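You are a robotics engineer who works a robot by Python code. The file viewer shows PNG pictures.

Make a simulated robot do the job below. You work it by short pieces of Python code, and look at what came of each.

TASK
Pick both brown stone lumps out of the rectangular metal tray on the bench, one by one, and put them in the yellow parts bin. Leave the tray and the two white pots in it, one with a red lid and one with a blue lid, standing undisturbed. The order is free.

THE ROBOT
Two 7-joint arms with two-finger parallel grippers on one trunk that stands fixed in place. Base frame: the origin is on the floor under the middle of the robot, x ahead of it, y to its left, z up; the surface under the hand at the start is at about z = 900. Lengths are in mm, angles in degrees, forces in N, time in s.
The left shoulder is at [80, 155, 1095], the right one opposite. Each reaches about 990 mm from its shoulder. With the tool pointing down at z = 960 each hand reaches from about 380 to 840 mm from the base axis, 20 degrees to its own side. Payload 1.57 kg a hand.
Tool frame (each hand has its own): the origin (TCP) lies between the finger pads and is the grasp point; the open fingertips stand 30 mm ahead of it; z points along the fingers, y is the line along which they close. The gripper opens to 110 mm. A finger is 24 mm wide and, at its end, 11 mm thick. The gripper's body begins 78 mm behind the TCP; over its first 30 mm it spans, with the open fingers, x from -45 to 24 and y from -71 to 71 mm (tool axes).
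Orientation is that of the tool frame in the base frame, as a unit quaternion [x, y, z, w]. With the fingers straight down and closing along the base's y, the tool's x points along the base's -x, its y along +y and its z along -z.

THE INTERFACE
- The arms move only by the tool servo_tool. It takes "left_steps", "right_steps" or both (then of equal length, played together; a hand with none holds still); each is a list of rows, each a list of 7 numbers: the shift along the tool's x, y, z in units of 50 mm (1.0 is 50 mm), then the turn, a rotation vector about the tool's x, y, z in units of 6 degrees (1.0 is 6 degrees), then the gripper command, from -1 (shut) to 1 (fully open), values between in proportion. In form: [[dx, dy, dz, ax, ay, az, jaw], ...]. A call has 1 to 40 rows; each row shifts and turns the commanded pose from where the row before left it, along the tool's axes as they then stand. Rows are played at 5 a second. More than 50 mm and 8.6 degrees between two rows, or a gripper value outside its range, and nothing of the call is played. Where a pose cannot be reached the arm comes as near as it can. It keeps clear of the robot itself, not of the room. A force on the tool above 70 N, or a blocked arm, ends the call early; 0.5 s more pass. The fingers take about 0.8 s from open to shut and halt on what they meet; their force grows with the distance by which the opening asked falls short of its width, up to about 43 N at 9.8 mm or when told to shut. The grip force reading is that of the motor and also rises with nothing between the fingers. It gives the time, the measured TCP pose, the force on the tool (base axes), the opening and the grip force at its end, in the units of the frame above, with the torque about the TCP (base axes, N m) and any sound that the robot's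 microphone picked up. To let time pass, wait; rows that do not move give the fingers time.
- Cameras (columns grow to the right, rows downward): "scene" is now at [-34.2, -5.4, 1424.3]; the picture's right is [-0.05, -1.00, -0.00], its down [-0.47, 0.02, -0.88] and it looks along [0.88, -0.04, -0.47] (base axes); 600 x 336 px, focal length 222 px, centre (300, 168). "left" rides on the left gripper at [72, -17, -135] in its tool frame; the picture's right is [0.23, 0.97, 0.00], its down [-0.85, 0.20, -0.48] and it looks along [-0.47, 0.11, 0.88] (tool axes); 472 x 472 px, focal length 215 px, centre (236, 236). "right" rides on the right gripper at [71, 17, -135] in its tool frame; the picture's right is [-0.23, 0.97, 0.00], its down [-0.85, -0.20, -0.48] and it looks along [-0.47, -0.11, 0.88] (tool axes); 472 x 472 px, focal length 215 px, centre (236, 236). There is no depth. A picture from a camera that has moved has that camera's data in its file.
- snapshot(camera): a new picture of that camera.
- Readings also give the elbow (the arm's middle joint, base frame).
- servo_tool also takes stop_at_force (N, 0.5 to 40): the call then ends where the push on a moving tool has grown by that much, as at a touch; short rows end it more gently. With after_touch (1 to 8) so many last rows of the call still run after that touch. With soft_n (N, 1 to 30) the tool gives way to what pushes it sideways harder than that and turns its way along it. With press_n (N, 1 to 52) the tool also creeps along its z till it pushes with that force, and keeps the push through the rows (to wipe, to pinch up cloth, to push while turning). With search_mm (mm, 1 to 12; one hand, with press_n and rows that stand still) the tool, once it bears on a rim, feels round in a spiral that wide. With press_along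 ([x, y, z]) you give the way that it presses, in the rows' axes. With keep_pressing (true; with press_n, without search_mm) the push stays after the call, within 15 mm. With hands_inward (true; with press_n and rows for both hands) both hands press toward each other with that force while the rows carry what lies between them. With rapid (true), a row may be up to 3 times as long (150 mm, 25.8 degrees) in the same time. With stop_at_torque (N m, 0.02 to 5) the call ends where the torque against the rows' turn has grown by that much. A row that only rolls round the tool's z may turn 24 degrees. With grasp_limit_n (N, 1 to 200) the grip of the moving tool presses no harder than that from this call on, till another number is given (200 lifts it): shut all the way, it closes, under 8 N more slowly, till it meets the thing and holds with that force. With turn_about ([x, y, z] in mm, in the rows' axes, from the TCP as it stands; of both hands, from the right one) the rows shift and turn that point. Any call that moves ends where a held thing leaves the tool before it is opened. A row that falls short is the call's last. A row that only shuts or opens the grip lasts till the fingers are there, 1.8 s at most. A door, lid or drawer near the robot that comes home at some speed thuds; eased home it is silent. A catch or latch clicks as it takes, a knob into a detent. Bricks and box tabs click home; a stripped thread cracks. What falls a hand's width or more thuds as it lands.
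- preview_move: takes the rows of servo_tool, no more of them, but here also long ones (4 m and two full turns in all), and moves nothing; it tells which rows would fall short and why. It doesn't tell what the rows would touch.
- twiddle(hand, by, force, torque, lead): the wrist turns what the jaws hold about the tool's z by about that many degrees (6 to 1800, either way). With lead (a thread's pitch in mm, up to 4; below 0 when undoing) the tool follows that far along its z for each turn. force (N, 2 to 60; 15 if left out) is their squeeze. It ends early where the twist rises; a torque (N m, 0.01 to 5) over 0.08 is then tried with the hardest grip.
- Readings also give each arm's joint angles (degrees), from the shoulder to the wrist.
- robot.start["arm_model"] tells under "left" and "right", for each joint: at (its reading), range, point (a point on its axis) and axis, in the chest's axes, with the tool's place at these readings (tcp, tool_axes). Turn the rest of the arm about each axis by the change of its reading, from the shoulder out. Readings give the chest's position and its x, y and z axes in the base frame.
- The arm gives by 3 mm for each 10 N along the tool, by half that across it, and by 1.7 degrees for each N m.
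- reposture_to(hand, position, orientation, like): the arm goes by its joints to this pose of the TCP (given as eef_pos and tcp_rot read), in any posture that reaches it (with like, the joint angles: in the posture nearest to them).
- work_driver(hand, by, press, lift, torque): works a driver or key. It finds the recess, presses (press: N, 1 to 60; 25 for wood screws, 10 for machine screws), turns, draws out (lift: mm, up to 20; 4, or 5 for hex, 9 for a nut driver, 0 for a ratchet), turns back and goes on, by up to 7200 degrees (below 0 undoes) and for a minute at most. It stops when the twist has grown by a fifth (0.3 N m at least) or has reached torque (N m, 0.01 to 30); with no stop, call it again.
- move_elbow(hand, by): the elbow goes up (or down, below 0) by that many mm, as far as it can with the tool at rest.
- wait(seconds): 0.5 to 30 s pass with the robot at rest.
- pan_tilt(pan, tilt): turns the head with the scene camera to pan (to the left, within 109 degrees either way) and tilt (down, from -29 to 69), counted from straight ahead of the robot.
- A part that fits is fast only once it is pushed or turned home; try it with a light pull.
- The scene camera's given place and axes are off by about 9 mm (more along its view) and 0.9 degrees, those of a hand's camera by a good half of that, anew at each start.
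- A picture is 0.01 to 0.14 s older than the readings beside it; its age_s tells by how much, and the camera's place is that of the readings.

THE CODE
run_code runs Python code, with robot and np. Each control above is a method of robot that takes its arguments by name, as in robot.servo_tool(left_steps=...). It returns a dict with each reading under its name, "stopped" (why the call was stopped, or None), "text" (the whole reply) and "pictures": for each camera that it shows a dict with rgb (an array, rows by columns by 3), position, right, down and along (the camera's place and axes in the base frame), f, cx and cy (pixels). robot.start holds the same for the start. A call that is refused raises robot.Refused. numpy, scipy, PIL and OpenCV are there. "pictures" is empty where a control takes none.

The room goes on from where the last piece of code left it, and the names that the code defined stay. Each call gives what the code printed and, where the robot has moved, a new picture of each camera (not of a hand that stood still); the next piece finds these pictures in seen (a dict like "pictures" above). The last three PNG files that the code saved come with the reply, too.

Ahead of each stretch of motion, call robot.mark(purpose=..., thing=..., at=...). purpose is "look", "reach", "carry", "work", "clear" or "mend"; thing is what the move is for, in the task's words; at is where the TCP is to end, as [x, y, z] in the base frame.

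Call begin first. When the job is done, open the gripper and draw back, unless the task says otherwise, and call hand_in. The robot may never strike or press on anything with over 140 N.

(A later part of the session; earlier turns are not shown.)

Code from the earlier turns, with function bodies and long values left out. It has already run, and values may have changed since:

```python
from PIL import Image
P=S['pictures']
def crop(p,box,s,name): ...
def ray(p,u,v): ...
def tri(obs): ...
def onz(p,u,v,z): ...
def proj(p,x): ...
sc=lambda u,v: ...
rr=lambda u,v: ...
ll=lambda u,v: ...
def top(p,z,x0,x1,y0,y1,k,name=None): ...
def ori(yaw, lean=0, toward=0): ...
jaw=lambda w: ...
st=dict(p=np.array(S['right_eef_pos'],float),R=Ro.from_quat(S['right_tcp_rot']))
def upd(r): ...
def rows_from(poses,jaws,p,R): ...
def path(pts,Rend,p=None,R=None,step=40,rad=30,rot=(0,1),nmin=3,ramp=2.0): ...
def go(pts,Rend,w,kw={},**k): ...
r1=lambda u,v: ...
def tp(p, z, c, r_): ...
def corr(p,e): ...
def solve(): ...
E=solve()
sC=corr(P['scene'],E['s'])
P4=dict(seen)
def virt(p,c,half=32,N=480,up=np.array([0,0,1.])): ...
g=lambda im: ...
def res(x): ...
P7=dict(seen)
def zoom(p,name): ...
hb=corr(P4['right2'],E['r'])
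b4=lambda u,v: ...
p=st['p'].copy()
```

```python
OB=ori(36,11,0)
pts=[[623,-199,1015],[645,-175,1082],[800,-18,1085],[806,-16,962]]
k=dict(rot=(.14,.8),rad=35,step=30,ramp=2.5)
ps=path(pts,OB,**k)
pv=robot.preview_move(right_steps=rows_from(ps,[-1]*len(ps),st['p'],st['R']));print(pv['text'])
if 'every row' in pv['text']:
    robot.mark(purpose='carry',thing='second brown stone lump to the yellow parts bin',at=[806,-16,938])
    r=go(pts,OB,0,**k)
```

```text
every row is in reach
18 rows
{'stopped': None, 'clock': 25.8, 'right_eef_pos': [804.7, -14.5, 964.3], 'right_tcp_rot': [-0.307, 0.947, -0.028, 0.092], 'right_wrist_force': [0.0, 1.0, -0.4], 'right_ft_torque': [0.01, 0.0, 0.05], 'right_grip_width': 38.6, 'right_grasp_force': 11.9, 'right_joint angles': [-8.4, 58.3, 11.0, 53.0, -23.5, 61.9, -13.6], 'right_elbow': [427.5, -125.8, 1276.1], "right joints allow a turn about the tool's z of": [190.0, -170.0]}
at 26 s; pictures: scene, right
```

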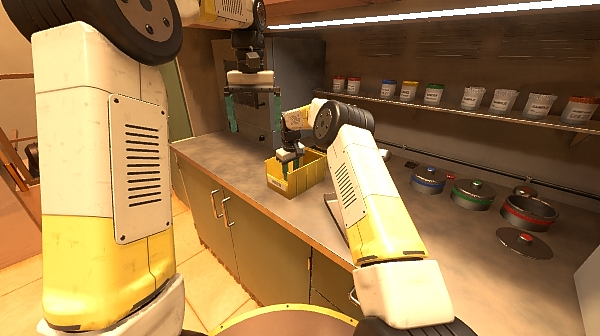

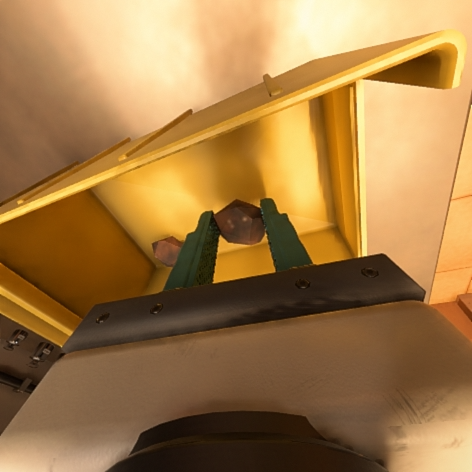

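```python
robot.mark(purpose='carry',thing='second brown stone lump to the yellow parts bin',at=[806,-16,936])
r=go([[806,-16,933]],OB,0,kw=dict(stop_at_force=3),step=12)
if st['p'][2]<948:
    robot.mark(purpose='clear',thing='second brown stone lump in the yellow parts bin',at=[765,-35,1115])
    r=robot.servo_tool(right_steps=[[0,0,0,0,0,0,jaw(66)]]);upd(r)
    if r['right_grip_width']>55:
        r=go([[798,-16,1065],[765,-35,1115]],OB,lambda t:66+44*np.clip((t-.4)/.3,0,1),step=32)
        print(r['text'])
```

```text
4 rows
{'stopped': "stopped in row 4 (right hand): the force on the tool changed by as much as was asked; the commanded pose now lies on the row's line, as far along as the tool got", 'clock': 27.8, 'right_eef_pos': [806.8, -14.5, 937.8], 'right_tcp_rot': [-0.307, 0.947, -0.028, 0.092], 'right_wrist_force': [-0.2, 0.3, -0.7], 'right_ft_torque': [0.03, 0.04, 0.03], 'right_grip_width': 38.6, 'right_grasp_force': 11.6, 'right_joint angles': [-8.1, 60.1, 10.6, 53.6, -23.6, 59.5, -13.4], 'right_elbow': [431.7, -124.9, 1262.9], "right joints allow a turn about the tool's z of": [190.0, -170.0]}
{'stopped': None, 'clock': 28.5, 'right_eef_pos': [806.4, -15.3, 939.0], 'right_tcp_rot': [-0.311, 0.946, -0.03, 0.088], 'right_wrist_force': [-0.4, -1.0, 1.5], 'right_mean force': [-0.13, -0.76, 1.58], 'right_ft_torque': [0.09, 0.15, 0.03], 'right_grip_width': 65.6, 'right_grasp_force': 0.1, 'right_joint angles': [-8.2, 60.3, 10.6, 53.0, -23.8, 60.3, -13.9], 'right_elbow': [435.0, -123.0, 1262.8], "right joints allow a turn about the tool's z of": [190.0, -170.0]}
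8 rows
{'stopped': None, 'clock': 30.6, 'right_eef_pos': [764.9, -35.3, 1114.4], 'right_tcp_rot': [-0.308, 0.946, -0.028, 0.092], 'right_wrist_force': [0.2, 0.1, 0.2], 'right_ft_torque': [-0.04, 0.0, 0.0], 'right_grip_width': 109.7, 'right_grasp_force': 0.0, 'right_joint angles': [-8.7, 45.1, 11.8, 53.9, -20.8, 74.0, -16.1], 'right_elbow': [378.5, -143.0, 1349.7], "right joints allow a turn about the tool's z of": [210.0, -170.0]}
clock: 30.6
left_eef_pos: [585.9, 81.6, 1250.3]
left_tcp_rot: [-0.001, 1.0, 0.0, -0.001]
left_wrist_force: [0.4, 1.2, 0.6]
left_ft_torque: [0.01, -0.04, 0.02]
left_grip_width: 110.2
left_grasp_force: 0.1
left_joint angles: [-15.9, 19.9, -1.1, 71.8, -8.5, 90.6, 15.0]
left_elbow: [244.3, 165.2, 1453.2]
right_eef_pos: [764.9, -35.3, 1114.4]
right_tcp_rot: [-0.308, 0.946, -0.028, 0.092]
right_wrist_force: [0.2, 0.1, 0.2]
right_ft_torque: [-0.04, 0.0, 0.0]
right_grip_width: 109.7
right_grasp_force: 0.0
right_joint angles: [-8.7, 45.1, 11.8, 53.9, -20.8, 74.0, -16.1]
right_elbow: [378.5, -143.0, 1349.7]
right joints allow a turn about the tool's z of: [210.0, -170.0]
chest position: [84.5, -0.6, 1094.8]
chest axes: [[1.0, 0.0, -0.0037], [0.0, 1.0, -0.0001], [0.0037, 0.0001, 1.0]]
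head pan, tilt: [-2.7, 27.7]
at 31 s; pictures: scene, right
```

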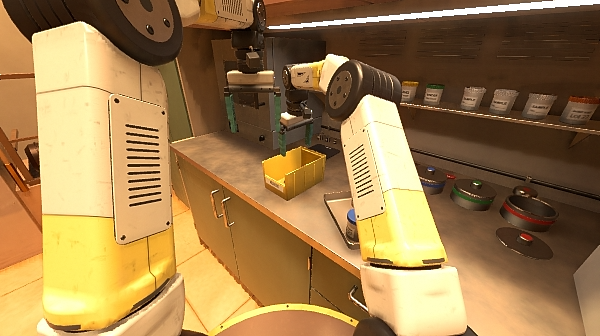

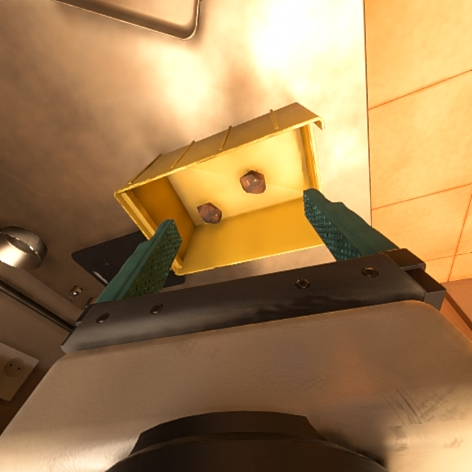

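```python
P8=dict(seen);ql=robot.snapshot(camera='left')['pictures']['left']
def pair(a,b,box,s,name):
    ims=[np.array(Image.fromarray(p['rgb']).crop(box).resize(((box[2]-box[0])*s,(box[3]-box[1])*s),Image.BICUBIC)) for p in(a,b)]
    Image.fromarray(np.hstack(ims)).save(name)
pair(P['left'],ql,(0,0,240,270),3,'a.png');pair(P['scene'],P8['scene'],(250,135,340,210),8,'b.png')
Image.fromarray(np.hstack([top(corr(p,E['r']),1013,660,1000,-210,130,2) for p in(P4['right2'],P8['right'])])).save('c.png')
```

```text
at 31 s; pictures: a.png, b.png, c.png
```

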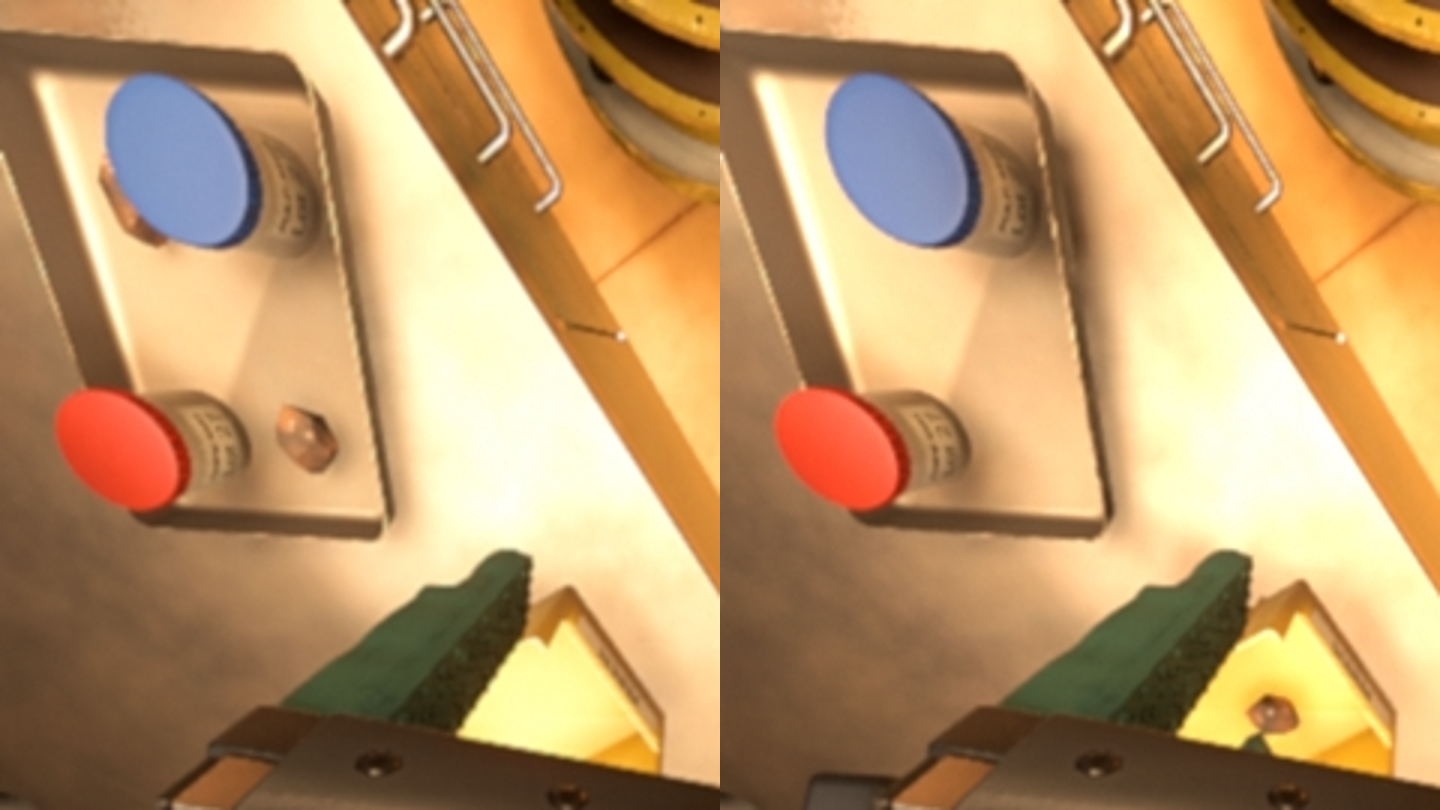

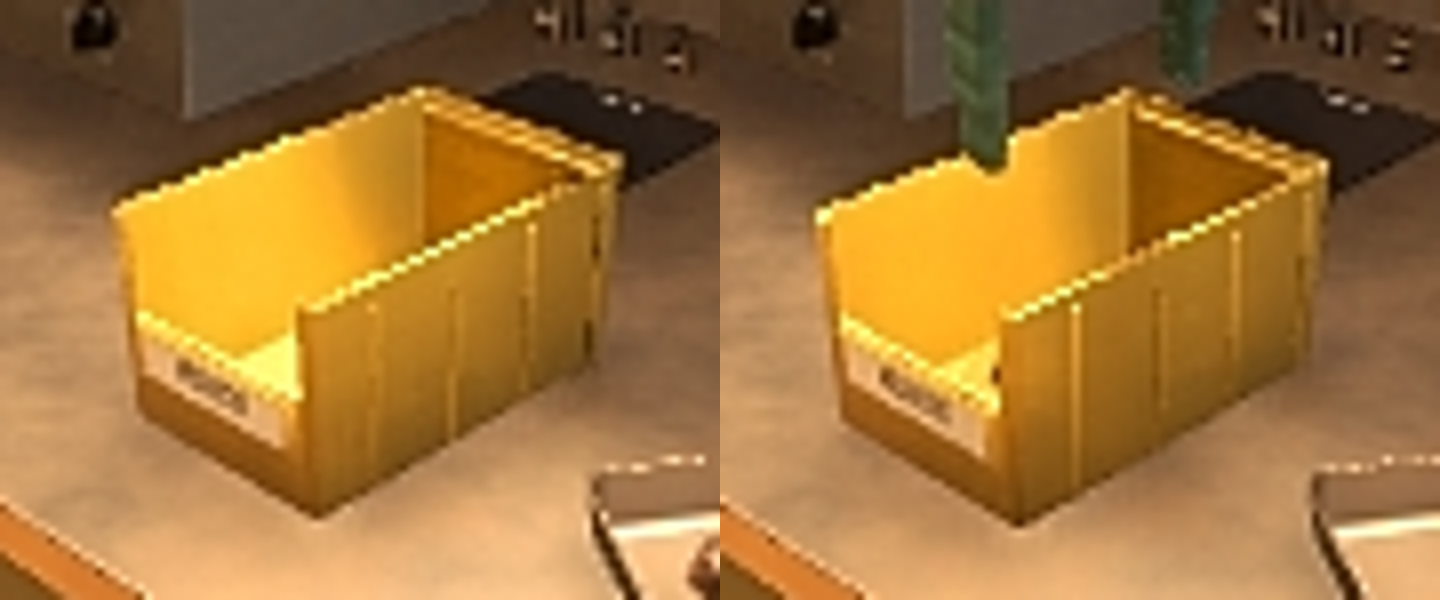

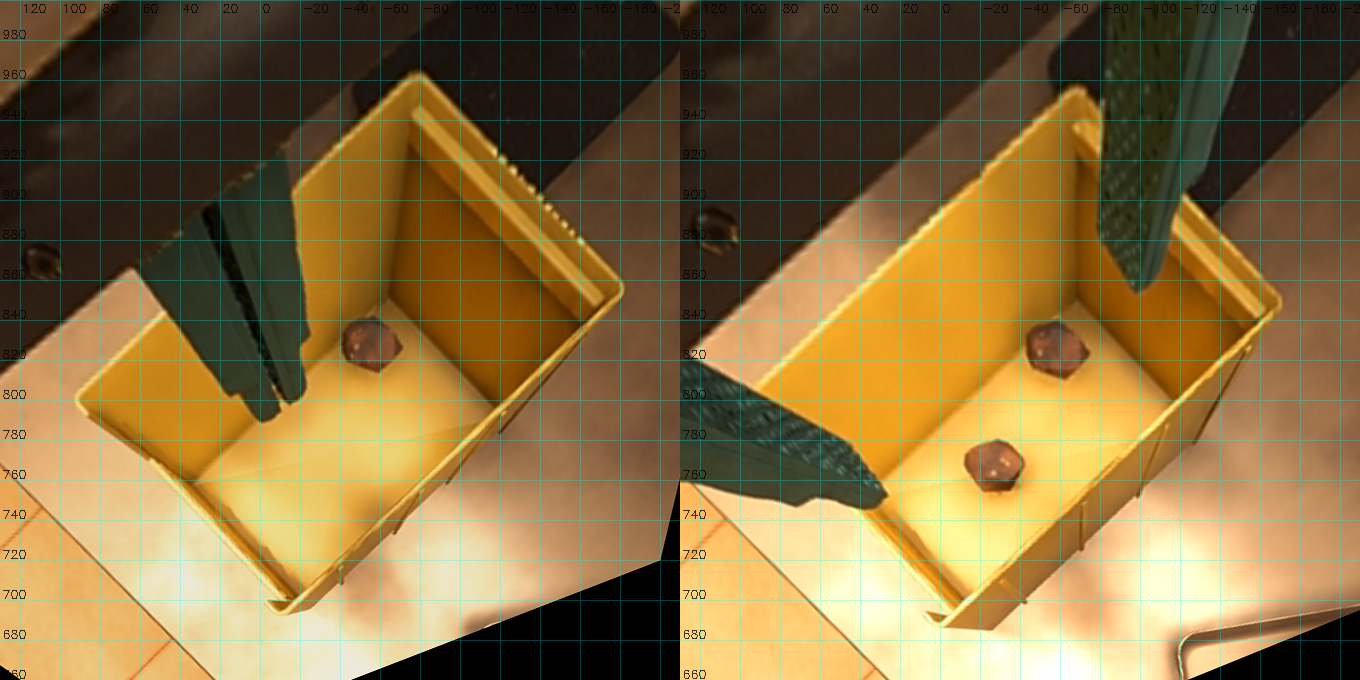

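Request:
hand_in()

```text
Handed in.
```

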